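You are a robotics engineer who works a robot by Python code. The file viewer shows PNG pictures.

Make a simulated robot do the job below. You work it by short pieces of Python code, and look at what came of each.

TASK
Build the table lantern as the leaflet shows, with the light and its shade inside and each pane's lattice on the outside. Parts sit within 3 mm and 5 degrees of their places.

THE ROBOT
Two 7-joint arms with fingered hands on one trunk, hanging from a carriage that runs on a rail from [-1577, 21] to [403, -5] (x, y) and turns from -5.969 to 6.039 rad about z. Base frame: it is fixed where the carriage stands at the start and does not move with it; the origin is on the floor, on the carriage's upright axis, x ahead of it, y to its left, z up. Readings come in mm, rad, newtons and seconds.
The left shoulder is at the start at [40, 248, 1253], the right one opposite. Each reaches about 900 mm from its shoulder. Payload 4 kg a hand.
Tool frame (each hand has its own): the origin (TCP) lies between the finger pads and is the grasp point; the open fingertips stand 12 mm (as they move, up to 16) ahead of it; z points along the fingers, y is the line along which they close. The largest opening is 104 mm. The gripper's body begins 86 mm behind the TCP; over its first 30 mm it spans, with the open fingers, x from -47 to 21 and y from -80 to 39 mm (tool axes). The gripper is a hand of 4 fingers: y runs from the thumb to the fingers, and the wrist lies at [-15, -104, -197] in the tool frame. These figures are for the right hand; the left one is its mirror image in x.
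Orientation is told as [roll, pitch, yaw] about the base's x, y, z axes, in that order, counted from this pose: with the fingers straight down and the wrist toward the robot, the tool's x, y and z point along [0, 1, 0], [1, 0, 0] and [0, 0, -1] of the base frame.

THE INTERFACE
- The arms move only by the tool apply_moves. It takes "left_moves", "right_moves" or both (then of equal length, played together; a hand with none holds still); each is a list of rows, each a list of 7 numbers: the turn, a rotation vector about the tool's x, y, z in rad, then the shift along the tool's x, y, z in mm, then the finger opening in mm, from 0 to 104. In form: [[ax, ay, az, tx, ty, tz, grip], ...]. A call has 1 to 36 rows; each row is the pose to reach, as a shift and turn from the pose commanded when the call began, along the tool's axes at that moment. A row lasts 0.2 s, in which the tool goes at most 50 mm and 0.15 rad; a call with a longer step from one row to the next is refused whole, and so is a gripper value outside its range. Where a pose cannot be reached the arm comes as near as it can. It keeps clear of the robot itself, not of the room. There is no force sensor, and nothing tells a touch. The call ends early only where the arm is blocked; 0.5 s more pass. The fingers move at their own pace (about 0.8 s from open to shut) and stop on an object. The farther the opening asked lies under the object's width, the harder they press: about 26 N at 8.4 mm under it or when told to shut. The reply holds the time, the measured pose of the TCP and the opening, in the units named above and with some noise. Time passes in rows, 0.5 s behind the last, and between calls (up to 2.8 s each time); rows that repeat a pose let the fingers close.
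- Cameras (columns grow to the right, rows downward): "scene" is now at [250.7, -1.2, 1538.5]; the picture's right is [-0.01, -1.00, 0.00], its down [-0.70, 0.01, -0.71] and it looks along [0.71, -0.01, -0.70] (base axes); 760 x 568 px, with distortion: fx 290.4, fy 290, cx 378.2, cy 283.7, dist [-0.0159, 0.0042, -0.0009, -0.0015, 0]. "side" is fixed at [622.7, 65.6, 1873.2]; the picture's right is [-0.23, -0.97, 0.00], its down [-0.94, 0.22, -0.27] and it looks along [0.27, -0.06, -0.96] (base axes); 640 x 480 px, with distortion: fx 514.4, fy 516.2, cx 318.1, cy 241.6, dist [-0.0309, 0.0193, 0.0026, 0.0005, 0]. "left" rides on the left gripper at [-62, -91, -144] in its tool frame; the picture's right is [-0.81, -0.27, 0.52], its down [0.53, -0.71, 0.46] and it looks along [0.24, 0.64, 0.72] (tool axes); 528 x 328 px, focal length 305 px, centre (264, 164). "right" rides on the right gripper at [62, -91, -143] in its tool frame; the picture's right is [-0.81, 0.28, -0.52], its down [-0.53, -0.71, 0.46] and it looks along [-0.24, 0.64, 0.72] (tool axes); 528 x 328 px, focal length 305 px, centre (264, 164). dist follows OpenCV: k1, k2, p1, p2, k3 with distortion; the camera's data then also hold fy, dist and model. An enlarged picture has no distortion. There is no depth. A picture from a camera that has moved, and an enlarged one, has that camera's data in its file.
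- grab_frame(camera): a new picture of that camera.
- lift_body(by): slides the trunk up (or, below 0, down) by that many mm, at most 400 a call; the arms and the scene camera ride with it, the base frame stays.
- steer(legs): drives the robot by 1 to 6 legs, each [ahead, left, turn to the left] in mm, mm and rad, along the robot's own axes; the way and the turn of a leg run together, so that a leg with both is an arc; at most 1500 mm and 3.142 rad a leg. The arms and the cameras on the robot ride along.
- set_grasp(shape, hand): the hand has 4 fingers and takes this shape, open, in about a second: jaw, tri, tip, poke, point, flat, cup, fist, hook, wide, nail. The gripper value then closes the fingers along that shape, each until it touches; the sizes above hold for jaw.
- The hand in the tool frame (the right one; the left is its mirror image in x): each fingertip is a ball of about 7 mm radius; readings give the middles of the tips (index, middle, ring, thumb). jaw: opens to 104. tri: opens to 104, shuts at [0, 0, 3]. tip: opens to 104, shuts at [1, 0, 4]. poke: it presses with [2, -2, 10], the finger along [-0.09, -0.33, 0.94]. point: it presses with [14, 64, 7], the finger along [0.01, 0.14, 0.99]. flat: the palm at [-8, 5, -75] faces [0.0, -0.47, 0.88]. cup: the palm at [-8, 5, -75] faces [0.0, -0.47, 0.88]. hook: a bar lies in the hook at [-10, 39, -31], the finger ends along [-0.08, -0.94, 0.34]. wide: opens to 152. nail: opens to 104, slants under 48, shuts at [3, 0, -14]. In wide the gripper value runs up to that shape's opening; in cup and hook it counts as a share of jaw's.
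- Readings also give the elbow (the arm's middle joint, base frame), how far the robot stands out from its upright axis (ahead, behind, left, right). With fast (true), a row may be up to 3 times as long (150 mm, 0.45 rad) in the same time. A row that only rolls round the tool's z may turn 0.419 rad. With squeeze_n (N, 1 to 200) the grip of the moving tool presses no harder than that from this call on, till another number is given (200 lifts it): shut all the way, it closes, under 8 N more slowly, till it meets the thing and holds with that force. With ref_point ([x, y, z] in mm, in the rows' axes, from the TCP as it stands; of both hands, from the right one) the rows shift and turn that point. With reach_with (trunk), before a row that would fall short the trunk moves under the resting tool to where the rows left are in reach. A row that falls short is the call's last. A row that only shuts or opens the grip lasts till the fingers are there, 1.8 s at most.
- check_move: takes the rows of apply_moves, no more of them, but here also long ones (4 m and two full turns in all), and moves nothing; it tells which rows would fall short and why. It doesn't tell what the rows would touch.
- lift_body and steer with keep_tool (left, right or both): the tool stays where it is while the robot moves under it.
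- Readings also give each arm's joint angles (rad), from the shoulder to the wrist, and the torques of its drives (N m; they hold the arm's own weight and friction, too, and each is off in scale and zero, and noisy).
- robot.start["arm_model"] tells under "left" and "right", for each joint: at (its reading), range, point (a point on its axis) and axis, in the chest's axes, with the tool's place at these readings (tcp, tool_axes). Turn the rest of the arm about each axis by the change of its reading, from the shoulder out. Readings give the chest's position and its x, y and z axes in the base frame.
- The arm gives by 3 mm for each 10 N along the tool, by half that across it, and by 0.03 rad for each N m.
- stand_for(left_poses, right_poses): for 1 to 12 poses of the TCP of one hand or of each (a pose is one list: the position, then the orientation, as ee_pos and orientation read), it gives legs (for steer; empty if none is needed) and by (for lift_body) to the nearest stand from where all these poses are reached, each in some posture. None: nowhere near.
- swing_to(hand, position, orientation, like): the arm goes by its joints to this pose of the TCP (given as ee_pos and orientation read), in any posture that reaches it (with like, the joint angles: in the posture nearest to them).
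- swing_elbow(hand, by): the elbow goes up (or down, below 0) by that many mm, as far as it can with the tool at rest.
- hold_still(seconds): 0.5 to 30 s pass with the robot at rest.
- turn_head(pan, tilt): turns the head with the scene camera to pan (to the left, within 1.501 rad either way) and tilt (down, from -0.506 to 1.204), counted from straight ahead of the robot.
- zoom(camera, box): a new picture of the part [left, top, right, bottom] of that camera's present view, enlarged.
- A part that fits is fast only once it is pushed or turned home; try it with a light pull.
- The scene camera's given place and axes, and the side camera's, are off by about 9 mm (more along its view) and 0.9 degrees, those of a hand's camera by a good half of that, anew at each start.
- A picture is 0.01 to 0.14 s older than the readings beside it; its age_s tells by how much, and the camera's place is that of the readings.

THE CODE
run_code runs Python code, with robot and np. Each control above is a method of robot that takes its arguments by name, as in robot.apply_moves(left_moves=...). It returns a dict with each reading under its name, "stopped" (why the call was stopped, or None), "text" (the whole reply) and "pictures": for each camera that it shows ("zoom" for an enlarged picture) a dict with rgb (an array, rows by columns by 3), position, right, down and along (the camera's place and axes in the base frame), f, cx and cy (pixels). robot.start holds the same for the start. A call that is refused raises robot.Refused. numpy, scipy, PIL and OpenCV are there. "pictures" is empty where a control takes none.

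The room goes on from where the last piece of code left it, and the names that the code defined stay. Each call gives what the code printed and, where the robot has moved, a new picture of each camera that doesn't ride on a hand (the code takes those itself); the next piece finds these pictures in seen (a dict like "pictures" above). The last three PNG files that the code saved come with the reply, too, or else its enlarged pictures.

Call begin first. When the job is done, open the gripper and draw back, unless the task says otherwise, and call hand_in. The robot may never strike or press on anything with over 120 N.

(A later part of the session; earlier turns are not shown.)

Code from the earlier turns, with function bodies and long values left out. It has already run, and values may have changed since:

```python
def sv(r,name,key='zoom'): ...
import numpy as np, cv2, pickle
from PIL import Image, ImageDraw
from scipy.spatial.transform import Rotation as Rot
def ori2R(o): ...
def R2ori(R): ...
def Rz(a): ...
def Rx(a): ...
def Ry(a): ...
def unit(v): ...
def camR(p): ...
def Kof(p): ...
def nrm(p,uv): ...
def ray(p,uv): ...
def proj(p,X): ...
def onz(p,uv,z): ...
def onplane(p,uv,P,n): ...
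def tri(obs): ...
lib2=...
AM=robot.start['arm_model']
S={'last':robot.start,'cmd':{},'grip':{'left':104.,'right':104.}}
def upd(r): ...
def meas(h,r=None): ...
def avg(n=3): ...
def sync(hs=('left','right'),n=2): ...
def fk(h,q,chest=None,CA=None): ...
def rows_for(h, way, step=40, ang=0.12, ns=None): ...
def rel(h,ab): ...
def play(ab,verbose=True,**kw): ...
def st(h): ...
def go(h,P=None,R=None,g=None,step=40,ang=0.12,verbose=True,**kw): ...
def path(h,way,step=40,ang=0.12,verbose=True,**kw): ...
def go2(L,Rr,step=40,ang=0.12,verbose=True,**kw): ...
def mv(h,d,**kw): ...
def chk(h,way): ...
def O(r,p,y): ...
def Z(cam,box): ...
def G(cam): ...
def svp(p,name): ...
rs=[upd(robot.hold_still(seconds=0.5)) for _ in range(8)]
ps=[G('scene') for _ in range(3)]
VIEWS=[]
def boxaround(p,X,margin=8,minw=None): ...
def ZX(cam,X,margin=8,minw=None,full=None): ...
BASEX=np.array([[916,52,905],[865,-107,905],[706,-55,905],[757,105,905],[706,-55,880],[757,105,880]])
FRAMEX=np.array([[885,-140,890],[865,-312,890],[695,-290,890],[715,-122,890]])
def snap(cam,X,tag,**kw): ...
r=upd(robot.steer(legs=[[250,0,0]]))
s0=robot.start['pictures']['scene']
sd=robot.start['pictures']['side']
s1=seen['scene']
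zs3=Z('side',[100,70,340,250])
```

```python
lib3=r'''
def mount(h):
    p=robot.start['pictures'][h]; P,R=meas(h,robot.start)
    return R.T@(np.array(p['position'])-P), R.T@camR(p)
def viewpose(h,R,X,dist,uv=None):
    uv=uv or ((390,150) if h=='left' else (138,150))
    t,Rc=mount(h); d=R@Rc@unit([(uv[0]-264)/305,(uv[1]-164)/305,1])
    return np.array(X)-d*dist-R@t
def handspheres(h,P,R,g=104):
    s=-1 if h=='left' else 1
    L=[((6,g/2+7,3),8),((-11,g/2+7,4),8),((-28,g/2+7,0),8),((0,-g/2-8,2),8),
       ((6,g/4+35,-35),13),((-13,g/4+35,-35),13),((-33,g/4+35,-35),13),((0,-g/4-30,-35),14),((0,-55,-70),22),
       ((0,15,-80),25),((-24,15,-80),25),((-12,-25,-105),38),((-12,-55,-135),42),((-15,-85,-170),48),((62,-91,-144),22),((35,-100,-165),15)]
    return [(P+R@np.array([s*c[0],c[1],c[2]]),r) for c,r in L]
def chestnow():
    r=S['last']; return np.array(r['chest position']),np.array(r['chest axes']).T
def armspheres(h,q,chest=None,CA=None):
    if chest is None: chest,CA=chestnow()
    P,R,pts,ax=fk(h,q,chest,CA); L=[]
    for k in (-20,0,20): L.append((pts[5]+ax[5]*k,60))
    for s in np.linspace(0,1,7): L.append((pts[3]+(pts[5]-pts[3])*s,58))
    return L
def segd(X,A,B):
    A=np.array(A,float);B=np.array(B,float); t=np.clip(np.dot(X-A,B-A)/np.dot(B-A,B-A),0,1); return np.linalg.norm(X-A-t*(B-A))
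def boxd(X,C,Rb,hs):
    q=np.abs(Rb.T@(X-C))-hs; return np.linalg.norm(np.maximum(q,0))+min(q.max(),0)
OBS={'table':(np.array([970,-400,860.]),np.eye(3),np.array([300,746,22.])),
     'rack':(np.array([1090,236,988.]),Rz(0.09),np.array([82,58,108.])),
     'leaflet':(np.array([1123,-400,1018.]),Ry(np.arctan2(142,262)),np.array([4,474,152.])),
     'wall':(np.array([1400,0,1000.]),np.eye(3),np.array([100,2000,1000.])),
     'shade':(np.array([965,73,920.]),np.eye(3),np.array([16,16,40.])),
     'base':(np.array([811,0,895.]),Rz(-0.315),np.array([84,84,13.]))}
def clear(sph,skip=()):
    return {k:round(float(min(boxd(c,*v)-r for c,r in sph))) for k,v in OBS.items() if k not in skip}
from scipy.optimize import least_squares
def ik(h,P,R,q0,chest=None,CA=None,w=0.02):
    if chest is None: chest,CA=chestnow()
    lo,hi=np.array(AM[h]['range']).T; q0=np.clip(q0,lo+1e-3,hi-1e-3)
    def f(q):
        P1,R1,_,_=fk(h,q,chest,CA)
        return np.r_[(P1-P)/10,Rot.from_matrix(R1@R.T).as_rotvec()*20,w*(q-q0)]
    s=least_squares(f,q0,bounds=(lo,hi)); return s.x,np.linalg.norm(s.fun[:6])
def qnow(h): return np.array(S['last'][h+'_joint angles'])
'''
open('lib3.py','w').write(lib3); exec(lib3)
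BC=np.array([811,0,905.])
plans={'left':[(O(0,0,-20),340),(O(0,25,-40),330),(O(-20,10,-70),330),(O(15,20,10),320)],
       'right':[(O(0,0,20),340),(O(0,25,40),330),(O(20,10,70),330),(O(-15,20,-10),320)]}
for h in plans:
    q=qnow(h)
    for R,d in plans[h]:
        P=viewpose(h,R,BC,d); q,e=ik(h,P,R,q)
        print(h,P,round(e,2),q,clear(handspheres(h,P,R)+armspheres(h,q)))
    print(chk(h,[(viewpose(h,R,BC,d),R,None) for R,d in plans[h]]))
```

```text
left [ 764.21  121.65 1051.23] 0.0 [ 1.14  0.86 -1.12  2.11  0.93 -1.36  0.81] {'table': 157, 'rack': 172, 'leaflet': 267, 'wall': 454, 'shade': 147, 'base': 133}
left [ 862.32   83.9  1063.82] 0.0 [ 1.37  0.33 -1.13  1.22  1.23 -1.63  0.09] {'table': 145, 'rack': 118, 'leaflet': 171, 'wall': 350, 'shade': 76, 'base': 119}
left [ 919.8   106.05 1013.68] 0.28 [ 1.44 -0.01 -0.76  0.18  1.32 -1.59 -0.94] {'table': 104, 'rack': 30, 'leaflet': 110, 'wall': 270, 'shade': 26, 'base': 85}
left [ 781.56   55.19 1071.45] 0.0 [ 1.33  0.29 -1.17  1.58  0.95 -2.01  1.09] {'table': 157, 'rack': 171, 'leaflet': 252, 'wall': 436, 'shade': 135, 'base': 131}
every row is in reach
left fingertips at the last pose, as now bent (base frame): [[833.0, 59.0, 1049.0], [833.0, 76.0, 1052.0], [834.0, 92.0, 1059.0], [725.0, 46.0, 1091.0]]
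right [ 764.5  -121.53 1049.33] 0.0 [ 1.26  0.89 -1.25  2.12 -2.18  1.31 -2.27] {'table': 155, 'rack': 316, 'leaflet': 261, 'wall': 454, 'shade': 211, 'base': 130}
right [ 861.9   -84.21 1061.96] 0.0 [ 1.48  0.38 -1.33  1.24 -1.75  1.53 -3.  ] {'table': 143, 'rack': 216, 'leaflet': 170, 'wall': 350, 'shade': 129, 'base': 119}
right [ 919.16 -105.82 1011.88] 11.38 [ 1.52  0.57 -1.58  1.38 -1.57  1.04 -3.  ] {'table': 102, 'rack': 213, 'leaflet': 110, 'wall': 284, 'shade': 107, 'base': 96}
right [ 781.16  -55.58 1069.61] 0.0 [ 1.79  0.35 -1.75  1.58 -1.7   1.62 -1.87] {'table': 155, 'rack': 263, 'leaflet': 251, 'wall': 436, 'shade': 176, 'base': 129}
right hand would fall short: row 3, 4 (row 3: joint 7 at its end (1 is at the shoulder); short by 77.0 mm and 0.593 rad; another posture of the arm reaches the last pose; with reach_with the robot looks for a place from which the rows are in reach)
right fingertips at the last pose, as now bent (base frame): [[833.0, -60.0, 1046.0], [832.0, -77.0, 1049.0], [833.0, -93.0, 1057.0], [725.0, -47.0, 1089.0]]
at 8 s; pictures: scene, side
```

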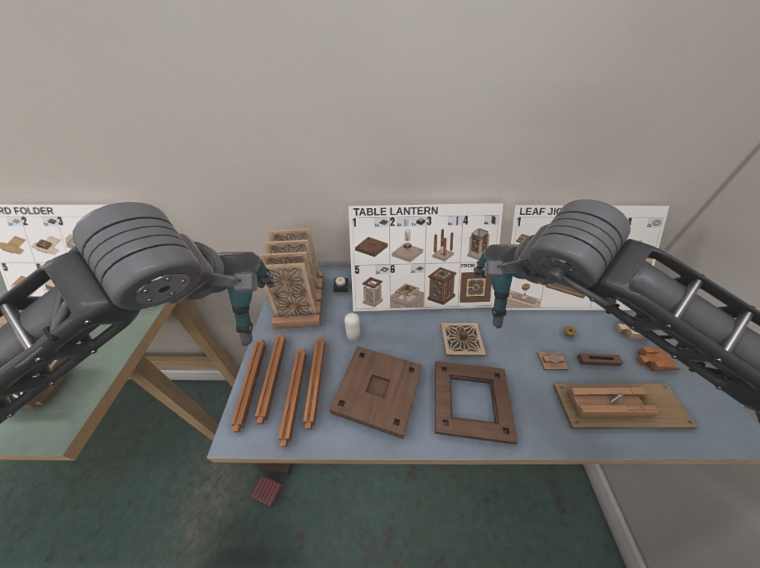

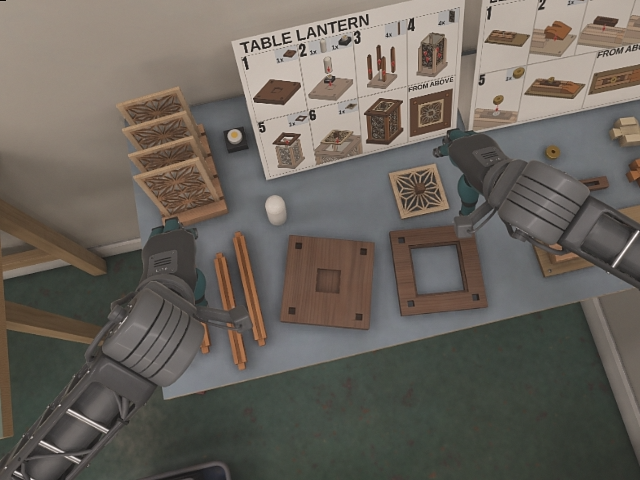

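```python
def montage(ps,name,cols=2,scale=1):
    ims=[p['rgb'] if isinstance(p,dict) else p for p in ps]
    H=max(i.shape[0] for i in ims); W=max(i.shape[1] for i in ims); rows=(len(ims)+cols-1)//cols
    M=np.zeros((rows*H,cols*W,3),np.uint8)
    for k,i in enumerate(ims): M[(k//cols)*H:(k//cols)*H+i.shape[0],(k%cols)*W:(k%cols)*W+i.shape[1]]=i
    if scale!=1: M=cv2.resize(M,None,fx=scale,fy=scale,interpolation=cv2.INTER_CUBIC)
    Image.fromarray(M).save(name)
n0=len(VIEWS)
h='left'
for R,d in [(O(0,0,-20),340),(O(0,15,-45),350),(O(15,10,15),330),(O(-15,-15,0),380),(O(10,-10,-50),400),(O(0,0,25),420)]:
    P=viewpose(h,R,BC,d); q,e=ik(h,P,R,qnow(h)); c=clear(handspheres(h,P,R)+armspheres(h,q))
    print(P,e,c)
    if min(c.values())<50 or e>0.2: print('skip'); continue
    go(h,P,R); upd(robot.hold_still(seconds=0.5))
    snap(h,BASEX,'base')
montage(VIEWS[n0:],'a.png')
```

```text
[ 764.21  121.65 1051.23] 1.2012296835947198e-05 {'table': 157, 'rack': 172, 'leaflet': 267, 'wall': 454, 'shade': 147, 'base': 133}
left pos [ 764.1  119.6 1052.4] ori [  0.1  -0.3 -20.1] open 103.6 err [-0.11 -2.05  1.17] [ 0.01 -0.31 -0.05] q [ 1.12  0.84 -1.09  2.12  0.92 -1.38  0.8 ] elb [ 509.  473. 1161.]
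[ 847.57  103.95 1077.93] 4.2564649076642865e-05 {'table': 169, 'rack': 119, 'leaflet': 199, 'wall': 368, 'shade': 103, 'base': 143}
left pos [ 847.5  104.6 1078.1] ori [ -0.3  15.1 -45.4] open 103.6 err [-0.07  0.65  0.17] [-0.14  0.32 -0.29] q [ 1.33  0.52 -1.12  1.47  1.3  -1.49  0.06] elb [ 580.  385. 1200.]
[ 746.01   42.93 1074.79] 4.341107073385024e-05 {'table': 170, 'rack': 214, 'leaflet': 290, 'wall': 474, 'shade': 169, 'base': 144}
left pos [ 746.2   41.7 1077.6] ori [14.7 10.  15.2] open 103.6 err [ 0.19 -1.23  2.81] [-0.27 -0.04  0.23] q [ 1.54  0.35 -1.44  1.78  1.09 -1.94  1.46] elb [ 606.  330. 1242.]
[ 670.08  145.65 1019.9 ] 2.1663766864528906 {'table': 125, 'rack': 275, 'leaflet': 350, 'wall': 563, 'shade': 231, 'base': 125}
skip
[ 766.09  160.58 1093.75] 7.476860801134025e-05 {'table': 191, 'rack': 185, 'leaflet': 300, 'wall': 467, 'shade': 192, 'base': 185}
left pos [ 766.3  160.5 1094.8] ori [ 10.  -10.  -50.2] open 103.6 err [ 0.21 -0.08  1.05] [ 0.04 -0.   -0.19] q [ 1.44  1.15 -1.37  2.17  1.27 -0.88  0.18] elb [ 448.  531. 1234.]
[ 650.61   42.98 1119.03] 7.113264196837681e-05 {'table': 225, 'rack': 316, 'leaflet': 401, 'wall': 579, 'shade': 280, 'base': 203}
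left pos [ 650.3   43.  1119.7] ori [-0.2 -0.2 24.9] open 103.6 err [-0.31  0.02  0.67] [-0.08 -0.23 -0.08] q [ 1.72  0.45 -1.48  2.23  1.22 -1.97  2.1 ] elb [ 592.  363. 1297.]
at 20 s; pictures: scene, side, a.png
```

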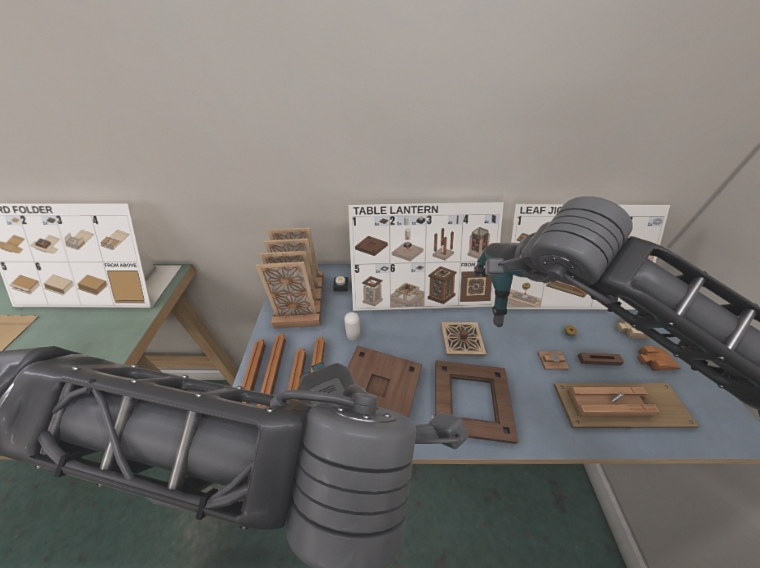

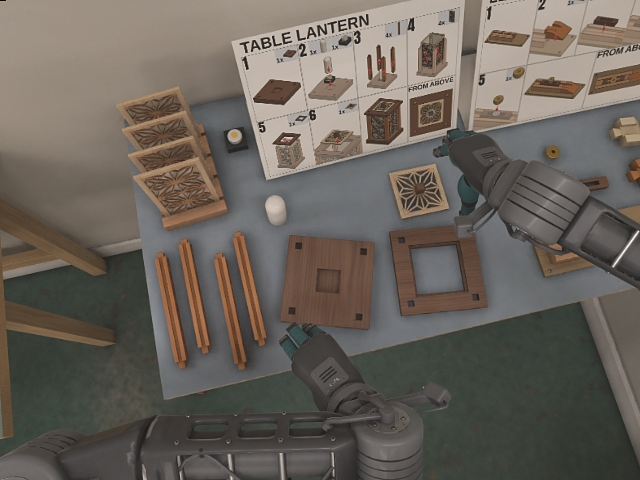

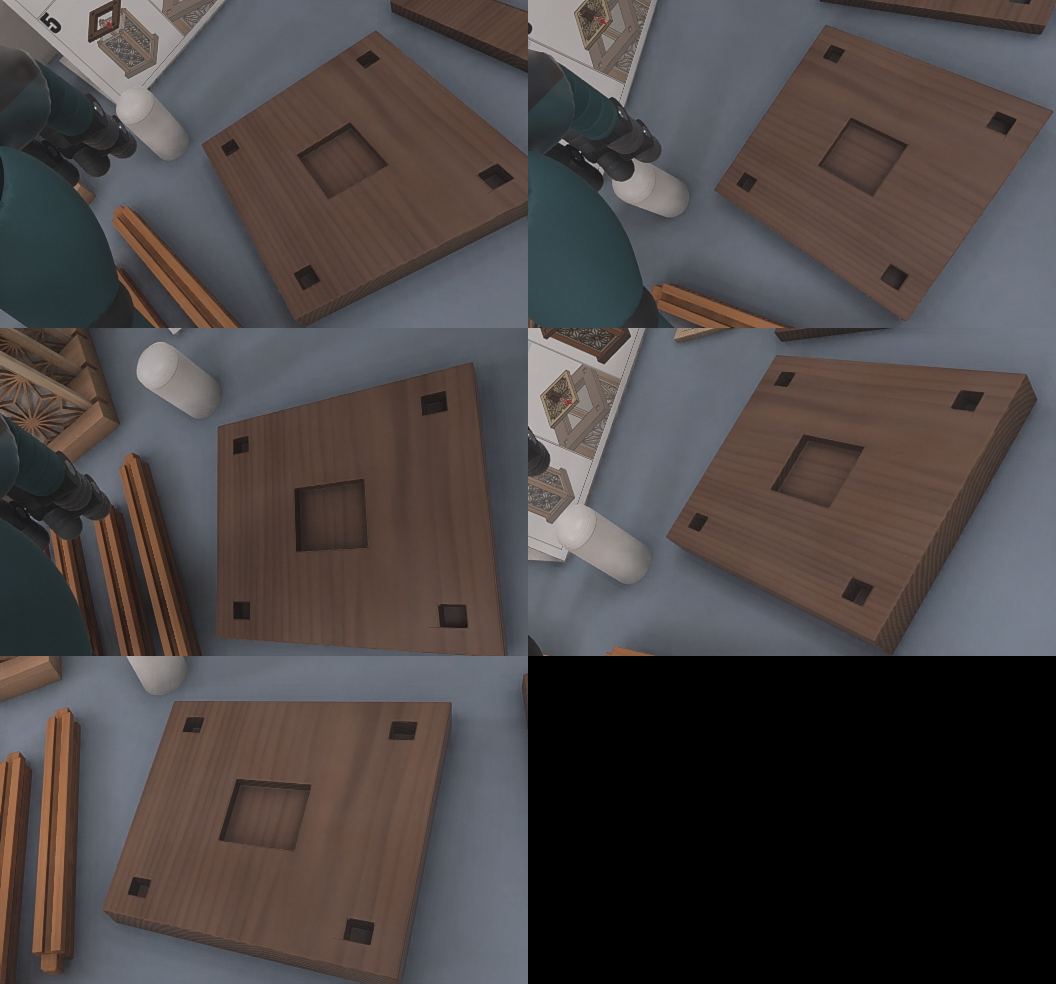

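```python
go('left',[700,330,1150],O(0,0,-10))
go('right',[720,-330,1200],O(0,-35,10))
q=qnow('right'); like=q.copy(); like[4]+=np.pi; like[5]*=-1; like[6]+=np.pi
print(like)
P,R=S['cmd']['right']
for s in np.linspace(0,1,7):
    qq=q+(like-q)*s; Pq,Rq,_,_=fk('right',qq,*chestnow()); print(Pq,min(clear(handspheres('right',Pq,Rq)+armspheres('right',qq)).values()))
```

```text
left pos [ 700.5  330.2 1152.7] ori [ 0.1  0.1 -9.9] open 103.6 err [0.5 0.2 2.7] [0.07 0.05 0.15] q [ 1.77  1.54 -1.46  2.26  1.44 -1.26  0.58] elb [ 327.  566. 1261.]
right pos [ 720.4 -329.4 1201.8] ori [  0.1 -35.3  10. ] open 103.7 err [0.4 0.6 1.8] [ 0.14 -0.27  0.04] q [ 1.27  1.89 -1.1   2.51 -2.28  0.58 -2.15] elb [ 231. -567. 1284.]
[ 1.27  1.89 -1.1   2.51  0.86 -0.58  0.99]
[ 721.31 -329.44 1201.67] 275
[ 692.47 -245.91 1229.94] 326
[ 688.51 -223.12 1299.84] 338
[ 712.76 -259.91 1344.51] 369
[ 740.52 -313.73 1327.98] 350
[ 745.56 -341.18 1266.6 ] 337
[ 721.39 -329.52 1201.59] 275
at 24 s; pictures: scene, side
```

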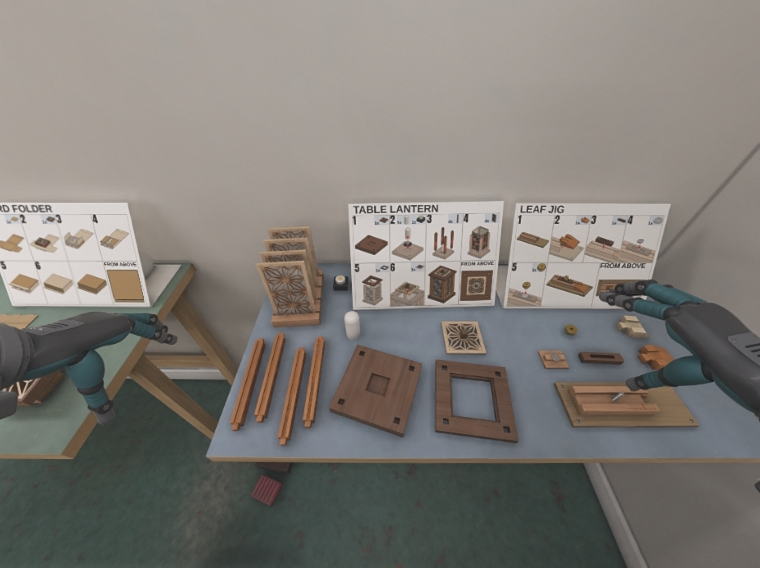

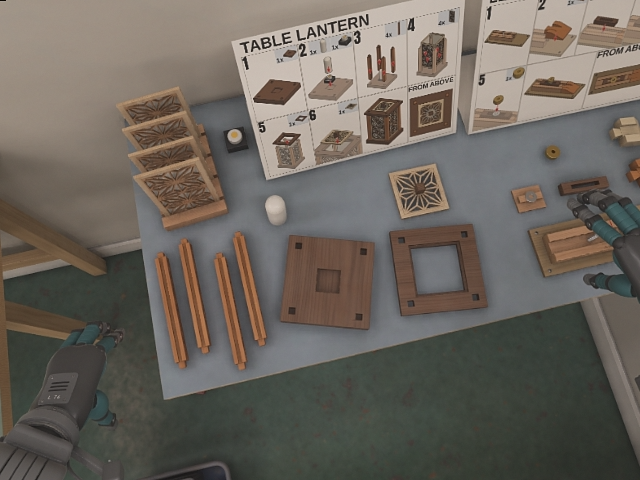

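```python
def swing(h,P,R,like=None):
    kw={} if like is None else {'like':[float(x) for x in like]}
    r=upd(robot.swing_to(hand=h,position=[float(x) for x in P],orientation=[float(x) for x in R2ori(R)],**kw))
    S['cmd'][h]=(np.array(P,float),R); st(h); return r
try:
    r=swing('right',P,R,like); print(r['text'][:300])
except robot.Refused as e: print('refused',e)
n0=len(VIEWS); h='right'
for R,d in [(O(0,0,20),350),(O(0,15,45),350),(O(-15,10,-15),330),(O(-10,-10,50),400),(O(0,0,-25),420)]:
    P=viewpose(h,R,BC,d); q,e=ik(h,P,R,qnow(h)); c=clear(handspheres(h,P,R)+armspheres(h,q))
    if min(c.values())<50 or e>0.2: print('skip'); continue
    go(h,P,R); upd(robot.hold_still(seconds=0.5))
    snap(h,BASEX,'base')
montage(VIEWS[n0:],'a.png')
```

```text
right pos [ 720.2 -329.7 1200.9] ori [ -0.4 -35.2  10.2] open 103.7 err [0.2 0.3 0.9] [-0.29 -0.23 -0.03] q [ 1.28  1.89 -1.13  2.51  0.82 -0.58  1.  ] elb [ 229. -567. 1290.]
time_s: 28.5
left_ee_pos: [700.3, 329.8, 1152.6]
left_orientation: [0.001, 0.001, -0.172]
left_opening: 103.6
left_shape: jaw
left_fingertips: [[-5.7, 58.1, 2.9], [11.7, 58.4, 4.1], [28.1, 60.3, -0.5], [-0.1, -60.1, 2.7]]
left_joint angles: [1.766, 1.545, -1.464, 2.264, 1.428, -1.25, 0.579]
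left_joi
right pos [ 758.8 -122.9 1056. ] ori [ 0.   0.1 19.9] open 103.7 err [-1.17  1.41 -1.8 ] [-0.04  0.11 -0.06] q [ 1.22  0.89 -1.2   2.14  0.95 -1.34  0.87] elb [ 514. -483. 1187.]
right pos [ 847.8 -104.3 1076.3] ori [ 0.2 15.2 45.3] open 103.7 err [ 0.37 -0.22  0.29] [-0.01  0.33  0.26] q [ 1.4   0.56 -1.22  1.49  1.37 -1.44  0.1 ] elb [ 585. -394. 1212.]
right pos [ 746.3  -44.2 1073.2] ori [-15.1  10.  -15.2] open 103.7 err [ 0.43 -0.82  0.28] [-0.13  0.   -0.16] q [ 1.57  0.36 -1.5   1.79  1.11 -1.9   1.5 ] elb [ 610. -331. 1258.]
right pos [ 768.6 -160.7 1093.7] ori [-10.1 -10.1  50.1] open 103.7 err [ 1.81 -0.35  1.75] [ 0.01 -0.12  0.12] q [ 1.51  1.16 -1.46  2.17  1.24 -0.84  0.22] elb [ 453. -536. 1251.]
right pos [ 652.4  -44.3 1116.8] ori [ -0.1   0.1 -24.9] open 103.7 err [ 1.56 -1.13 -0.3 ] [-0.03  0.08  0.13] q [ 1.75  0.45 -1.54  2.23  1.23 -1.94  2.13] elb [ 597. -363. 1313.]
at 42 s; pictures: scene, side, a.png
```

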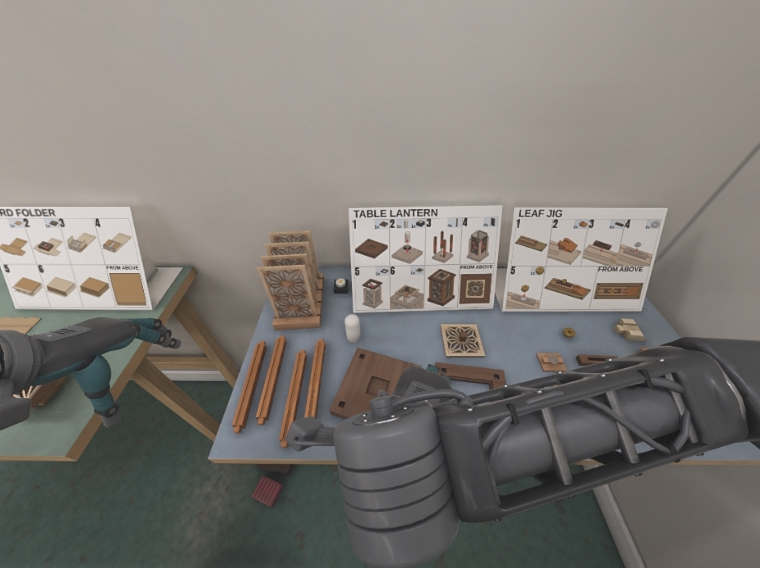

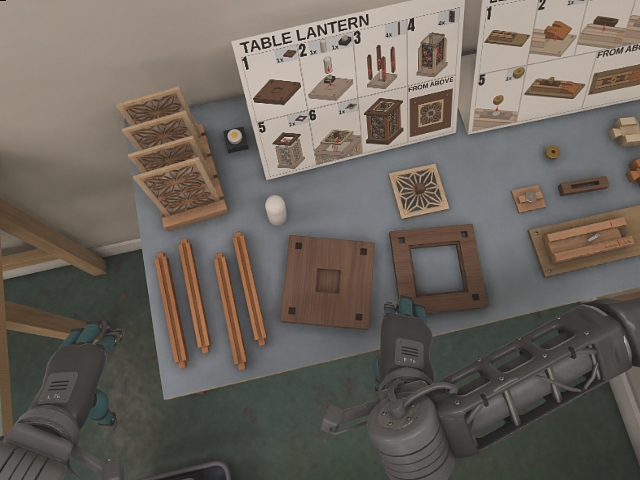

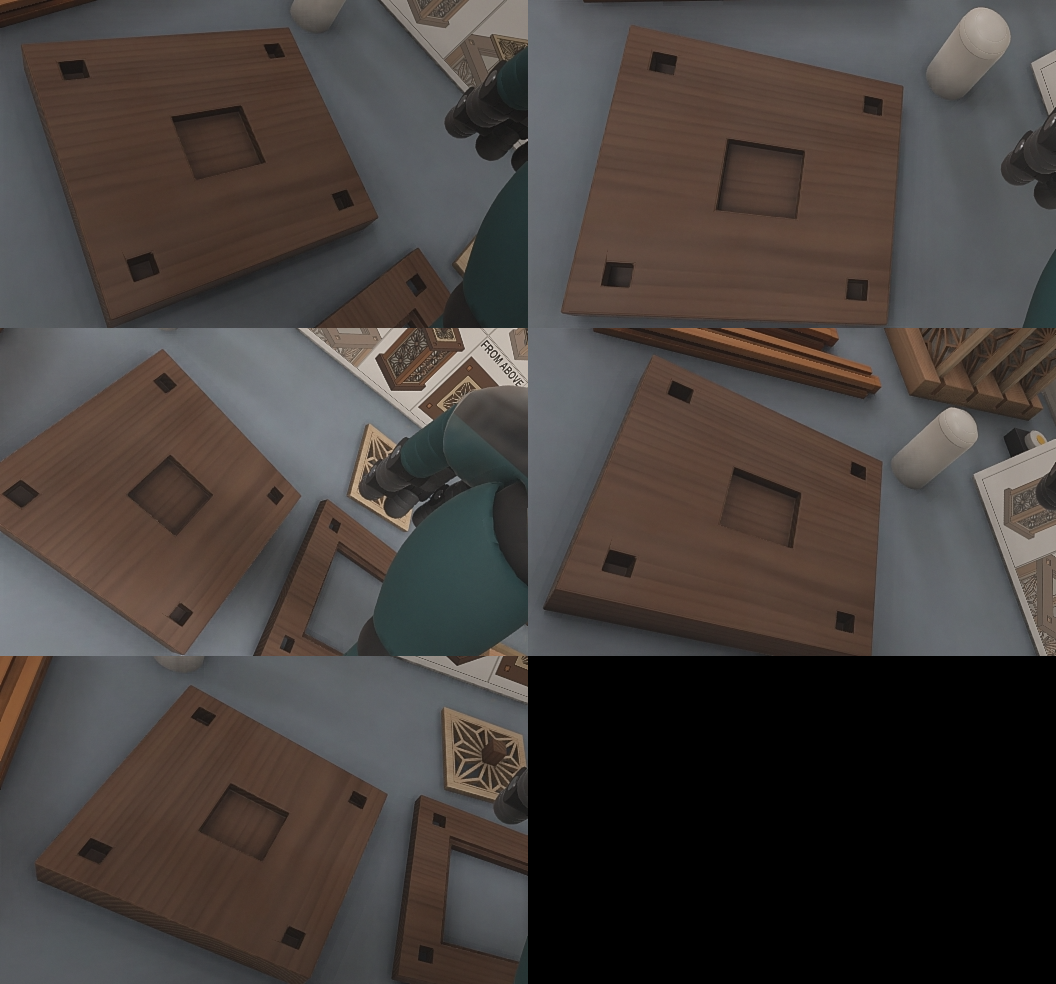

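```python
lib4=r'''
from scipy import ndimage as ndi
def pj(p,X):
    X=np.array(X,float).reshape(-1,3); Xc=(X-p['position'])@(p['_R'] if '_R' in p else camR(p))
    return np.c_[p['f']*Xc[:,0]/Xc[:,2]+p['cx'],p['f']*Xc[:,1]/Xc[:,2]+p['cy']]
def withpose(p,pos,R):
    q=dict(p); q['position']=np.array(pos,float); q['right'],q['down'],q['along']=R.T; q['_R']=R; return q
def pert(p,x):
    R=p['_R'] if '_R' in p else camR(p)
    return withpose(p,p['position']+R@x[:3],R@Rot.from_rotvec(x[3:6]).as_matrix())
def imgf(p):
    if '_im' not in p: p['_im']=cv2.GaussianBlur(np.sqrt(p['rgb'].astype(np.float32)/255)*255,(0,0),0.7)
    return p['_im']
def findedges(p,segs,w=4,sp=4,trim=2.5,thr=2.0,near=True):
    im=imgf(p); H,W=im.shape[:2]; out=[]
    ts=np.arange(-w-1,w+1.01,0.5)
    for k,s in enumerate(segs):
        if s is None: continue
        a,b=pj(p,s[:2]); L=np.linalg.norm(b-a)
        if L<2*trim+1 or not np.isfinite(L) or L>5000: continue
        d=(b-a)/L; n=np.array([-d[1],d[0]])
        ss=np.linspace(trim,L-trim,max(2,int((L-2*trim)/sp)+1))
        c=a+ss[:,None]*d
        ok=(c[:,0]>w+3)&(c[:,0]<W-w-4)&(c[:,1]>w+3)&(c[:,1]<H-w-4); c=c[ok]
        if not len(c): continue
        pr=0
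        for o in (-1.5,0,1.5):
            pts=(c[:,None,:]+ts[None,:,None]*n+o*d).astype(np.float32)
            pr=pr+cv2.remap(im,pts[...,0],pts[...,1],cv2.INTER_LINEAR)/3
        g=np.linalg.norm(pr[:,2:]-pr[:,:-2],axis=2); tt=ts[1:-1]
        gw=g*(np.exp(-0.5*(tt/(0.9*w))**2) if near else 1)
        loc=np.zeros_like(g,bool); loc[:,1:-1]=(g[:,1:-1]>=g[:,:-2])&(g[:,1:-1]>=g[:,2:])
        gw=np.where(loc,gw,0)
        for i,j in enumerate(gw.argmax(1)):
            if gw[i,j]<=0 or g[i,j]<thr: continue
            den=g[i,j-1]-2*g[i,j]+g[i,j+1]; off=0.25*(g[i,j-1]-g[i,j+1])/den if den<0 else 0
            out.append((k,*(c[i]+(tt[j]+off)*n),min(1,g[i,j]/10)))
    return np.array(out).reshape(-1,4)
def eres(p,segs,E):
    if not len(E): return np.zeros(0)
    A=np.array([s[0] if s is not None else (0,0,0) for s in segs],float); B=np.array([s[1] if s is not None else (1,1,1) for s in segs],float)
    k=E[:,0].astype(int); a=pj(p,A)[k]; b=pj(p,B)[k]; d=b-a; d/=np.linalg.norm(d,axis=1)[:,None]
    return ((E[:,1]-a[:,0])*-d[:,1]+(E[:,2]-a[:,1])*d[:,0])*E[:,3]
def draw(p,segs,E=None,sc=1,col=(0,255,0),im=None):
    if im is None: im=cv2.resize(p['rgb'],None,fx=sc,fy=sc,interpolation=cv2.INTER_CUBIC) if sc!=1 else p['rgb'].copy()
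    f=lambda u:tuple(int(round(v)) for v in np.clip(((np.array(u)+0.5)*sc-0.5)*16,-1e6,1e6))
    for s in segs:
        if s is None: continue
        a,b=pj(p,s[:2]); cv2.line(im,f(a),f(b),col,1,cv2.LINE_AA,4)
    if E is not None:
        for e in E: cv2.circle(im,f(e[1:3]),16,(255,0,0),-1,cv2.LINE_AA,4)
    return im
def sq(cx,cy,s,z,sy=None):
    sy=sy or s; c=[(cx+s/2,cy+sy/2,z),(cx-s/2,cy+sy/2,z),(cx-s/2,cy-sy/2,z),(cx+s/2,cy-sy/2,z)]
    return [(np.array(c[i],float),np.array(c[(i+1)%4],float)) for i in range(4)]
def xf(segs,P,R): return [None if s is None else (R@s[0]+P,R@s[1]+P) for s in segs]
CORN=[(1,1),(-1,1),(-1,-1),(1,-1)]
def basesegs(d):
    L,Ph,Hs,Ps,T=d; s=sq(0,0,L,0)+sq(0,0,Ps,0)
    for a,b in CORN: s+=sq(a*Ph/2,b*Ph/2,Hs,0)
    return s+sq(0,0,L,-T)
def basevis(segs,p,P,R,L):
    c=R.T@(p['position']-P); segs=list(segs)
    for i,v in enumerate([c[1]>L/2+25,c[0]<-L/2-25,c[1]<-L/2-25,c[0]>L/2+25]):
        if not v: segs[24+i]=None
    return segs
'''
open('lib4.py','w').write(lib4); exec(lib4)
BP=np.array([811,0,907.]); BR=Rz(-0.315); BD=np.array([166,126,12,43,22.])
bv=[v for v in VIEWS if v['tag']=='base']
def darkblobs(p,pred):
    g=cv2.GaussianBlur(p['rgb'].astype(np.float32).sum(2),(0,0),1); out=[]
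    k=int(0.5*abs(np.linalg.norm(pred[0]-pred[1]))/126*12*4)|1
    cl=cv2.morphologyEx(g,cv2.MORPH_CLOSE,np.ones((k+8,k+8),np.uint8)); m=(g<0.72*cl)
    lab,n=ndi.label(ndi.binary_opening(m,iterations=2)); ar=ndi.sum(m,lab,range(1,n+1)); cs=np.array(ndi.center_of_mass(m,lab,range(1,n+1)))[:,::-1]
    best=None
    for c in cs:
        sh=c-pred[0]
        if np.linalg.norm(sh)>60: continue
        idx=[np.argmin(np.linalg.norm(cs-(u+sh),axis=1)) for u in pred]; e=np.linalg.norm(cs[idx]-pred-sh,axis=1).sum()
        if best is None or e<best[0]: best=(e,cs[idx])
    return best
fit=[]
for v in bv:
    HC=np.array([BP+BR@np.array([a*63,b*63,0]) for a,b in CORN])
    e,cs=darkblobs(v,pj(v,HC))
    s=least_squares(lambda x:np.r_[(pj(pert(v,x),HC)-cs).ravel(),x[:3]/10,x[3:]*50],np.zeros(6))
    q=pert(v,s.x)
    for w in (8,5,3):
        segs=basevis(xf(basesegs(BD),BP,BR),q,BP,BR,166)[:24]; E=findedges(q,segs,w)
        s=least_squares(lambda x:np.r_[eres(pert(q,x),segs,E),x[:3]/10,x[3:]*50],np.zeros(6),loss='soft_l1',f_scale=0.5); q=pert(q,s.x)
    fit.append(q); print(v['cam'],round(e,1),len(E),np.round(np.median(np.abs(eres(q,segs,E))),2))
montage([draw(q,xf(basesegs(BD),BP,BR)) for q in fit if q['cam'] in('left','right')],'a.png',cols=3)
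montage([draw(q,xf(basesegs(BD),BP,BR)) for q in fit if q['cam'] not in('left','right')],'b.png',cols=2)
```

```text
scene 13.6 457 0.12
side 6.3 569 0.33
left 20.4 339 0.13
right 18.2 359 0.13
scene 11.7 562 0.15
left 19.9 321 0.14
left 24.4 340 0.13
left 21.9 360 0.26
left 22.3 367 0.13
left 20.6 399 0.19
right 18.9 382 0.38
right 17.5 401 0.19
right 13.9 296 0.35
right 29.8 363 0.18
right 16.7 352 0.15
at 42 s; pictures: a.png, b.png
```

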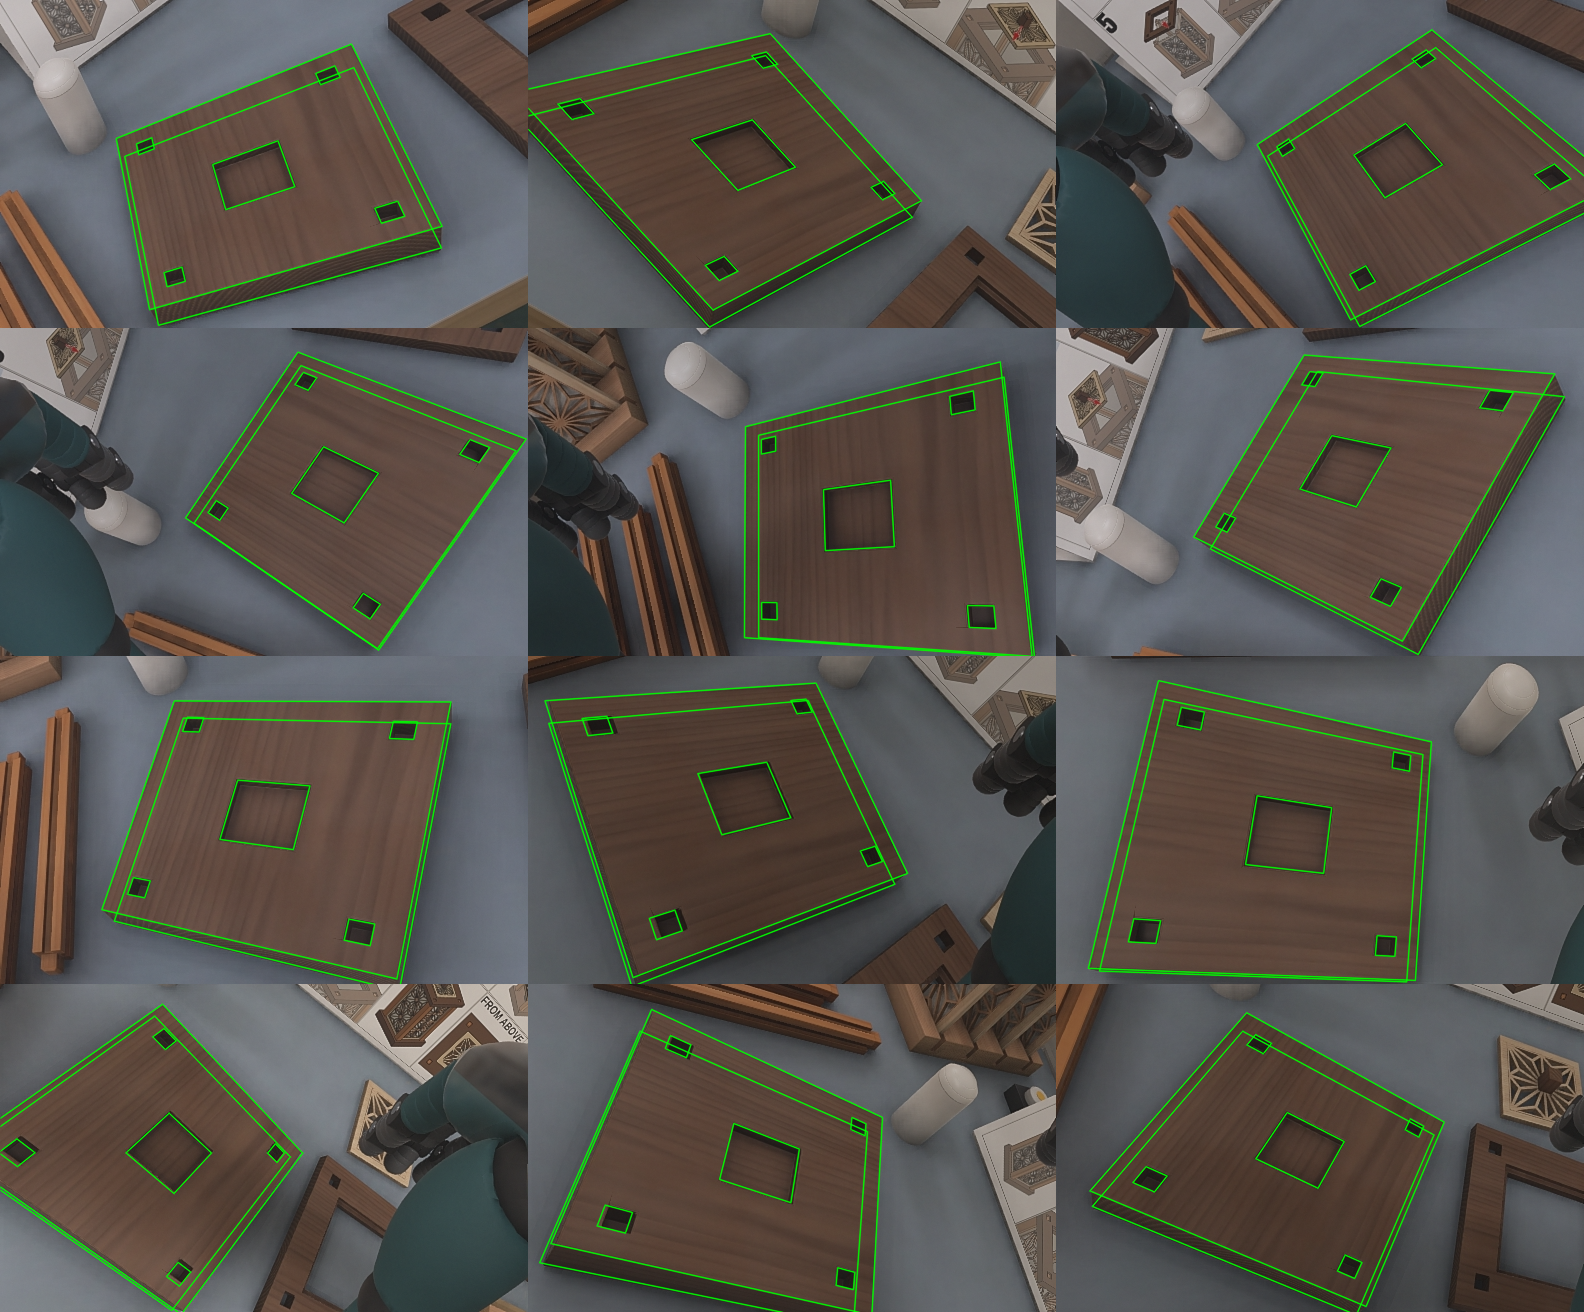

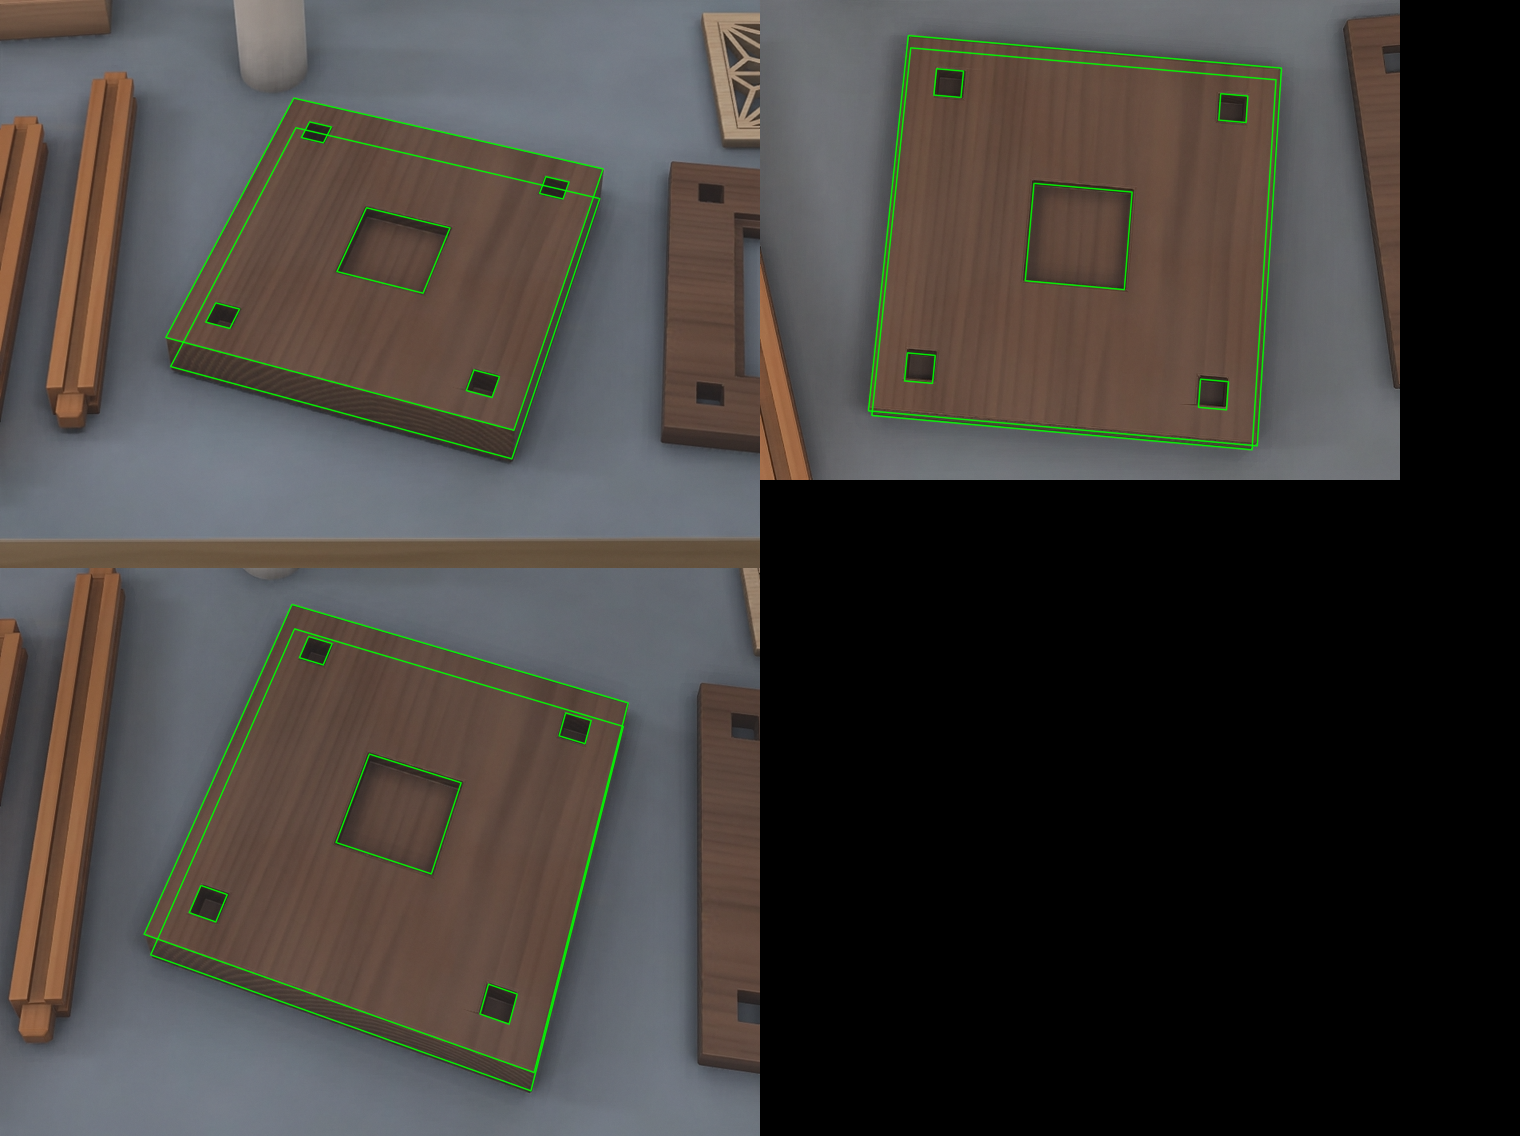

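```python
lib5=r'''
def basevis(segs,p,P,R,L):
    c=R.T@(p['position']-P); segs=list(segs)
    for i,v in enumerate([c[1]-L/2,-c[0]-L/2,-c[1]-L/2,c[0]-L/2]):
        if v>-10: segs[i]=None
        if v<10: segs[24+i]=None
    return segs
'''
open('lib5.py','w').write(lib5); exec(lib5)
BD=np.array([166,126,12,43,23.]); fit=[]
for v in bv:
    HC=np.array([BP+BR@np.array([a*63,b*63,0]) for a,b in CORN])
    e,cs=darkblobs(v,pj(v,HC))
    s=least_squares(lambda x:np.r_[(pj(pert(v,x),HC)-cs).ravel(),x[:3]/10,x[3:]*50],np.zeros(6))
    q=pert(v,s.x)
    for w in (8,5,3):
        segs=basevis(xf(basesegs(BD),BP,BR),q,BP,BR,166); E=findedges(q,segs,w)
        s=least_squares(lambda x:np.r_[eres(pert(q,x),segs,E),x[:3]/10,x[3:]*50],np.zeros(6),loss='soft_l1',f_scale=0.5); q=pert(q,s.x)
    fit.append(q)
# refine dims with pitch fixed
for it in range(3):
    Es=[findedges(q,basevis(xf(basesegs(BD),BP,BR),q,BP,BR,166),2.5) for q in fit]
    def f(x):
        d=np.array([x[0],126,x[1],x[2],x[3]]); sg=xf(basesegs(d),BP,BR)
        return np.concatenate([eres(pert(q,x[4+6*i:10+6*i]),sg,E) for i,(q,E) in enumerate(zip(fit,Es))])
    s=least_squares(f,np.r_[BD[[0,2,3,4]],np.zeros(6*len(fit))],loss='soft_l1',f_scale=0.3,x_scale='jac',max_nfev=15)
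    BD=np.array([s.x[0],126,*s.x[1:4]]); fit=[pert(q,s.x[4+6*i:10+6*i]) for i,q in enumerate(fit)]
    print(BD,np.median(np.abs(s.fun)))
# hand-eye
cams=['left','right','scene','side']
def he(x,ret=False):
    P=x[:3]; R=Rot.from_rotvec([x[28],x[29],0]).as_matrix()@Rz(x[3]); sc=x[30]; out=[]
    for v,q in zip(bv,fit):
        m=x[4+6*cams.index(v['cam']):][:6]; a=pert(v,m)
        cp=P+R@BR.T@(q['position']-BP)*sc; cR=R@BR.T@q['_R']
        dr=Rot.from_matrix(cR@a['_R'].T).as_rotvec()
        ref=np.array(v['state'][v['cam']+'_ee_pos']) if v['cam'] in('left','right') else a['position']
        dp=cp-a['position']+np.cross(dr,ref-a['position'])
        out.append(np.r_[dp,dr*1000] if ret else np.r_[dp/(0.7 if v['cam'] in('left','right') else 1.2),dr/0.002])
    if ret: return np.array(out)
    pr=[x[4+6*i:10+6*i]/np.r_[[s]*3,[a]*3] for i,(s,a) in enumerate([(4,.008),(4,.008),(8,.014),(8,.014)])]
    return np.r_[np.concatenate(out),np.concatenate(pr),x[28:30]/0.001]
s=least_squares(he,np.r_[BP,-0.315,np.zeros(26),1.0]); x=s.x
sd_=np.sqrt(np.diag(np.linalg.inv(s.jac.T@s.jac)))
print('base',x[:3],np.degrees(x[3]),'scale',round(x[30],4),'sd',sd_[:3],round(sd_[30],4),x[28:30]*1000); print('dims',BD*x[30])
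for i,c in enumerate(cams): print(c,x[4+6*i:7+6*i],np.degrees(x[7+6*i:10+6*i]),sd_[4+6*i:7+6*i])
for v,e in zip(bv,he(x,True)): print(v['cam'],e)
```

```text
[166.89 126.    12.67  44.88  25.11] 0.12268559455565864
[166.88 126.    12.68  44.9   25.45] 0.12540262276951353
[166.89 126.    12.68  44.9   25.44] 0.12121981549692329
base [807.89  -1.86 890.31] -19.48400656049867 scale 1.0182 sd [0.45 0.45 1.05] 0.0023 [ 1.09 -0.45]
dims [169.93 128.3   12.91  45.72  25.9 ]
left [-2.87 -3.28 -5.29] [-0.02 -0.17  0.07] [0.89 0.64 1.17]
right [ 0.21 -0.68  2.82] [ 0.06  0.09 -0.14] [0.87 0.63 1.14]
scene [-2.38 -0.33  1.49] [-0.92  0.23  0.59] [1.21 1.29 2.01]
side [-1.99  1.63  3.2 ] [-0.2   0.46  1.15] [1.4  1.41 2.69]
scene [ 0.02 -1.71 -1.44  3.53 -0.88  1.43]
side [-0.01  0.05 -0.08 -0.03  0.08 -0.44]
left [ 0.27  0.81 -0.5  -1.99 -4.42  0.69]
right [-0.1   0.33  0.61  0.21  1.67  0.5 ]
scene [-0.    1.76  1.42 -3.44  1.18 -1.64]
left [-0.36 -0.62 -0.16  0.88 -4.27  0.29]
left [-0.58 -1.06 -1.11  0.53  0.97  0.85]
left [ 1.59 -0.37  2.44 -2.45 16.14 -1.21]
left [ 0.16  1.15 -0.48 -3.3  -0.95  1.87]
left [-0.89 -0.1  -0.45  1.82 -5.28  0.79]
right [-0.46  0.1  -0.69  0.75  1.15  0.98]
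right [-0.35 -0.67 -0.38  2.38 -1.5   0.79]
right [ 0.44 -0.52  0.48  1.13  0.39 -2.92]
right [ 0.55  0.88 -0.35 -1.05 -3.14 -0.27]
right [-0.26  0.02  0.62 -0.18  0.24  0.04]
at 42 s; pictures: none, as the robot has not moved
```

```python
BP=x[:3].copy(); BYAW=x[3]; BR=Rz(BYAW); BD=BD*x[30]
MT={c:x[4+6*i:10+6*i].copy() for i,c in enumerate(cams)}
SG=np.r_[[0.8]*3,[0.002]*3]
def glob(x):
    P=x[:3]; R=Rz(x[3]); d=x[4:9]; sg=xf(basesegs(d),P,R); out=[]
    for i,(v,E) in enumerate(zip(bv,Es)):
        m=x[9+6*cams.index(v['cam']):][:6]; n=x[33+6*i:39+6*i]
        r=eres(pert(pert(v,m),n),sg,E)/0.3
        out.append(np.sign(r)*np.sqrt(2*(np.sqrt(1+r*r)-1))*0.5); out.append(n/SG*(20 if v['cam']=='side' else 0.7 if v['cam']=='scene' else 1))
    pr=[x[9+6*i:15+6*i]/np.r_[[s]*3,[a]*3] for i,(s,a) in enumerate([(4,.008),(4,.008),(8,.014),(8,.014)])]
    return np.r_[np.concatenate(out),np.concatenate(pr)]
xg=np.r_[BP,BYAW,BD,np.concatenate([MT[c] for c in cams]),np.zeros(6*len(bv))]
for w in (7,4,2.5,2):
    qs=[pert(pert(v,xg[9+6*cams.index(v['cam']):][:6]),xg[33+6*i:39+6*i]) for i,v in enumerate(bv)]
    Es=[findedges(q,basevis(xf(basesegs(xg[4:9]),xg[:3],Rz(xg[3])),q,xg[:3],Rz(xg[3]),170),w,sp=6) for q in qs]
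    s=least_squares(glob,xg,x_scale='jac',max_nfev=12); xg=s.x
    print(xg[:3],np.degrees(xg[3]),xg[4:9])
BP=xg[:3].copy(); BYAW=xg[3]; BR=Rz(BYAW); BD=xg[4:9].copy()
MT={c:xg[9+6*i:15+6*i].copy() for i,c in enumerate(cams)}
for c in cams: print(c,MT[c][:3],np.degrees(MT[c][3:]))
for i,v in enumerate(bv):
    n=xg[33+6*i:39+6*i]; print(v['cam'],n[:3],n[3:]*1000,np.round(np.median(np.abs(eres(pert(pert(v,MT[v['cam']]),n),xf(basesegs(BD),BP,BR),Es[i]))),2))
```

```text
[808.15  -1.88 889.16] -19.329665132066616 [170.03 128.39  12.91  45.75  25.88]
[808.04  -1.81 889.39] -19.331887389799014 [170.06 128.39  12.92  45.76  25.88]
[808.04  -1.82 889.42] -19.32232678532048 [170.03 128.37  12.92  45.75  25.87]
[808.05  -1.82 889.41] -19.3169772120784 [170.05 128.37  12.91  45.75  25.86]
left [-1.83 -2.29 -4.88] [-0.   -0.27 -0.17]
right [ 0.28 -0.47  3.58] [ 0.12  0.03 -0.29]
scene [-1.49  0.13  1.75] [-0.91  0.12  0.44]
side [-1.96  1.96  3.51] [-0.19  0.44  1.01]
scene [0.85 0.23 0.98] [-0.32 -2.    0.83] 0.16
side [-0.  0.  0.] [-0.  0.  0.] 0.15
left [-0.37  0.03  0.1 ] [ 1.33 -0.59 -0.82] 0.1
right [ 0.21 -0.22 -0.35] [-0.27 -0.69 -0.37] 0.05
scene [-0.88 -0.23 -0.94] [-0.34  2.08 -0.51] 0.14
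left [ 0.18 -0.21  0.16] [ 0.94 -0.69  0.95] 0.09
left [ 0.69 -0.46  0.93] [-0.04  1.18 -0.4 ] 0.09
left [-0.14 -0.23 -0.89] [-2.11  1.66  1.4 ] 0.33
left [-0.27  0.59 -0.24] [-1.09 -0.94 -1.2 ] 0.13
left [-0.16  0.19 -0.24] [ 0.97 -0.9  -0.11] 0.15
right [-0.52  0.37  0.07] [-0.26 -1.39 -0.54] 0.09
right [-0.06  0.45  0.17] [ 0.93  0.12 -0.41] 0.11
right [ 0.32 -0.47 -0.1 ] [-0.75  0.72  2.29] 0.09
right [-0.2  -0.23  0.97] [ 0.29  1.21 -0.98] 0.13
right [ 0.26  0.08 -0.62] [ 0.19  0.06 -0.3 ] 0.1
at 42 s; pictures: none, as the robot has not moved
```

```python
lib6=r'''
def C(p): return pert(p,MT[p['cam']])
def CZ(cam,X,margin=8,minw=None):
    f=G(cam); c=C(f); z=Z(cam,boxaround(c,X,margin,minw)); z=C(z)
    z['state']={k:v for k,v in S['last'].items() if k not in('pictures','text','arm_model')}
    return z
def cube(P,s=20,sz=None):
    sz=s if sz is None else sz
    return np.array([np.array(P,float)+[a*s,b*s,c*sz] for a in(-1,1) for b in(-1,1) for c in(-1,1)])
def settle(): return upd(robot.hold_still(seconds=0.5))
'''
open('lib6.py','w').write(lib6); exec(lib6)
TZ=BP[2]-BD[4]; print(TZ)
OBS['table']=(np.array([970,-400,TZ-22]),np.eye(3),np.array([300,746,22.]))
OBS['base']=(BP-[0,0,13],BR,np.array([85,85,13.]))
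go('right',[720,-330,1150],O(0,0,10))
pS=CZ('side',[[690,120,875],[690,330,875],[950,120,875],[950,330,875]]); pC=CZ('scene',[[690,120,875],[690,330,875],[950,120,875],[950,330,875]])
svp(pS,'a.png'); svp(pC,'b.png')
```

```text
863.5561190678367
right pos [ 719.3 -329.4 1151.6] ori [ 0.1 -0.2 10. ] open 103.7 err [-0.7  0.6  1.6] [ 0.1  -0.22  0.03] q [ 1.74  1.52 -1.46  2.23  1.4  -1.23  0.59] elb [ 344. -571. 1272.]
at 44 s; pictures: scene, side, a.png, b.png
```

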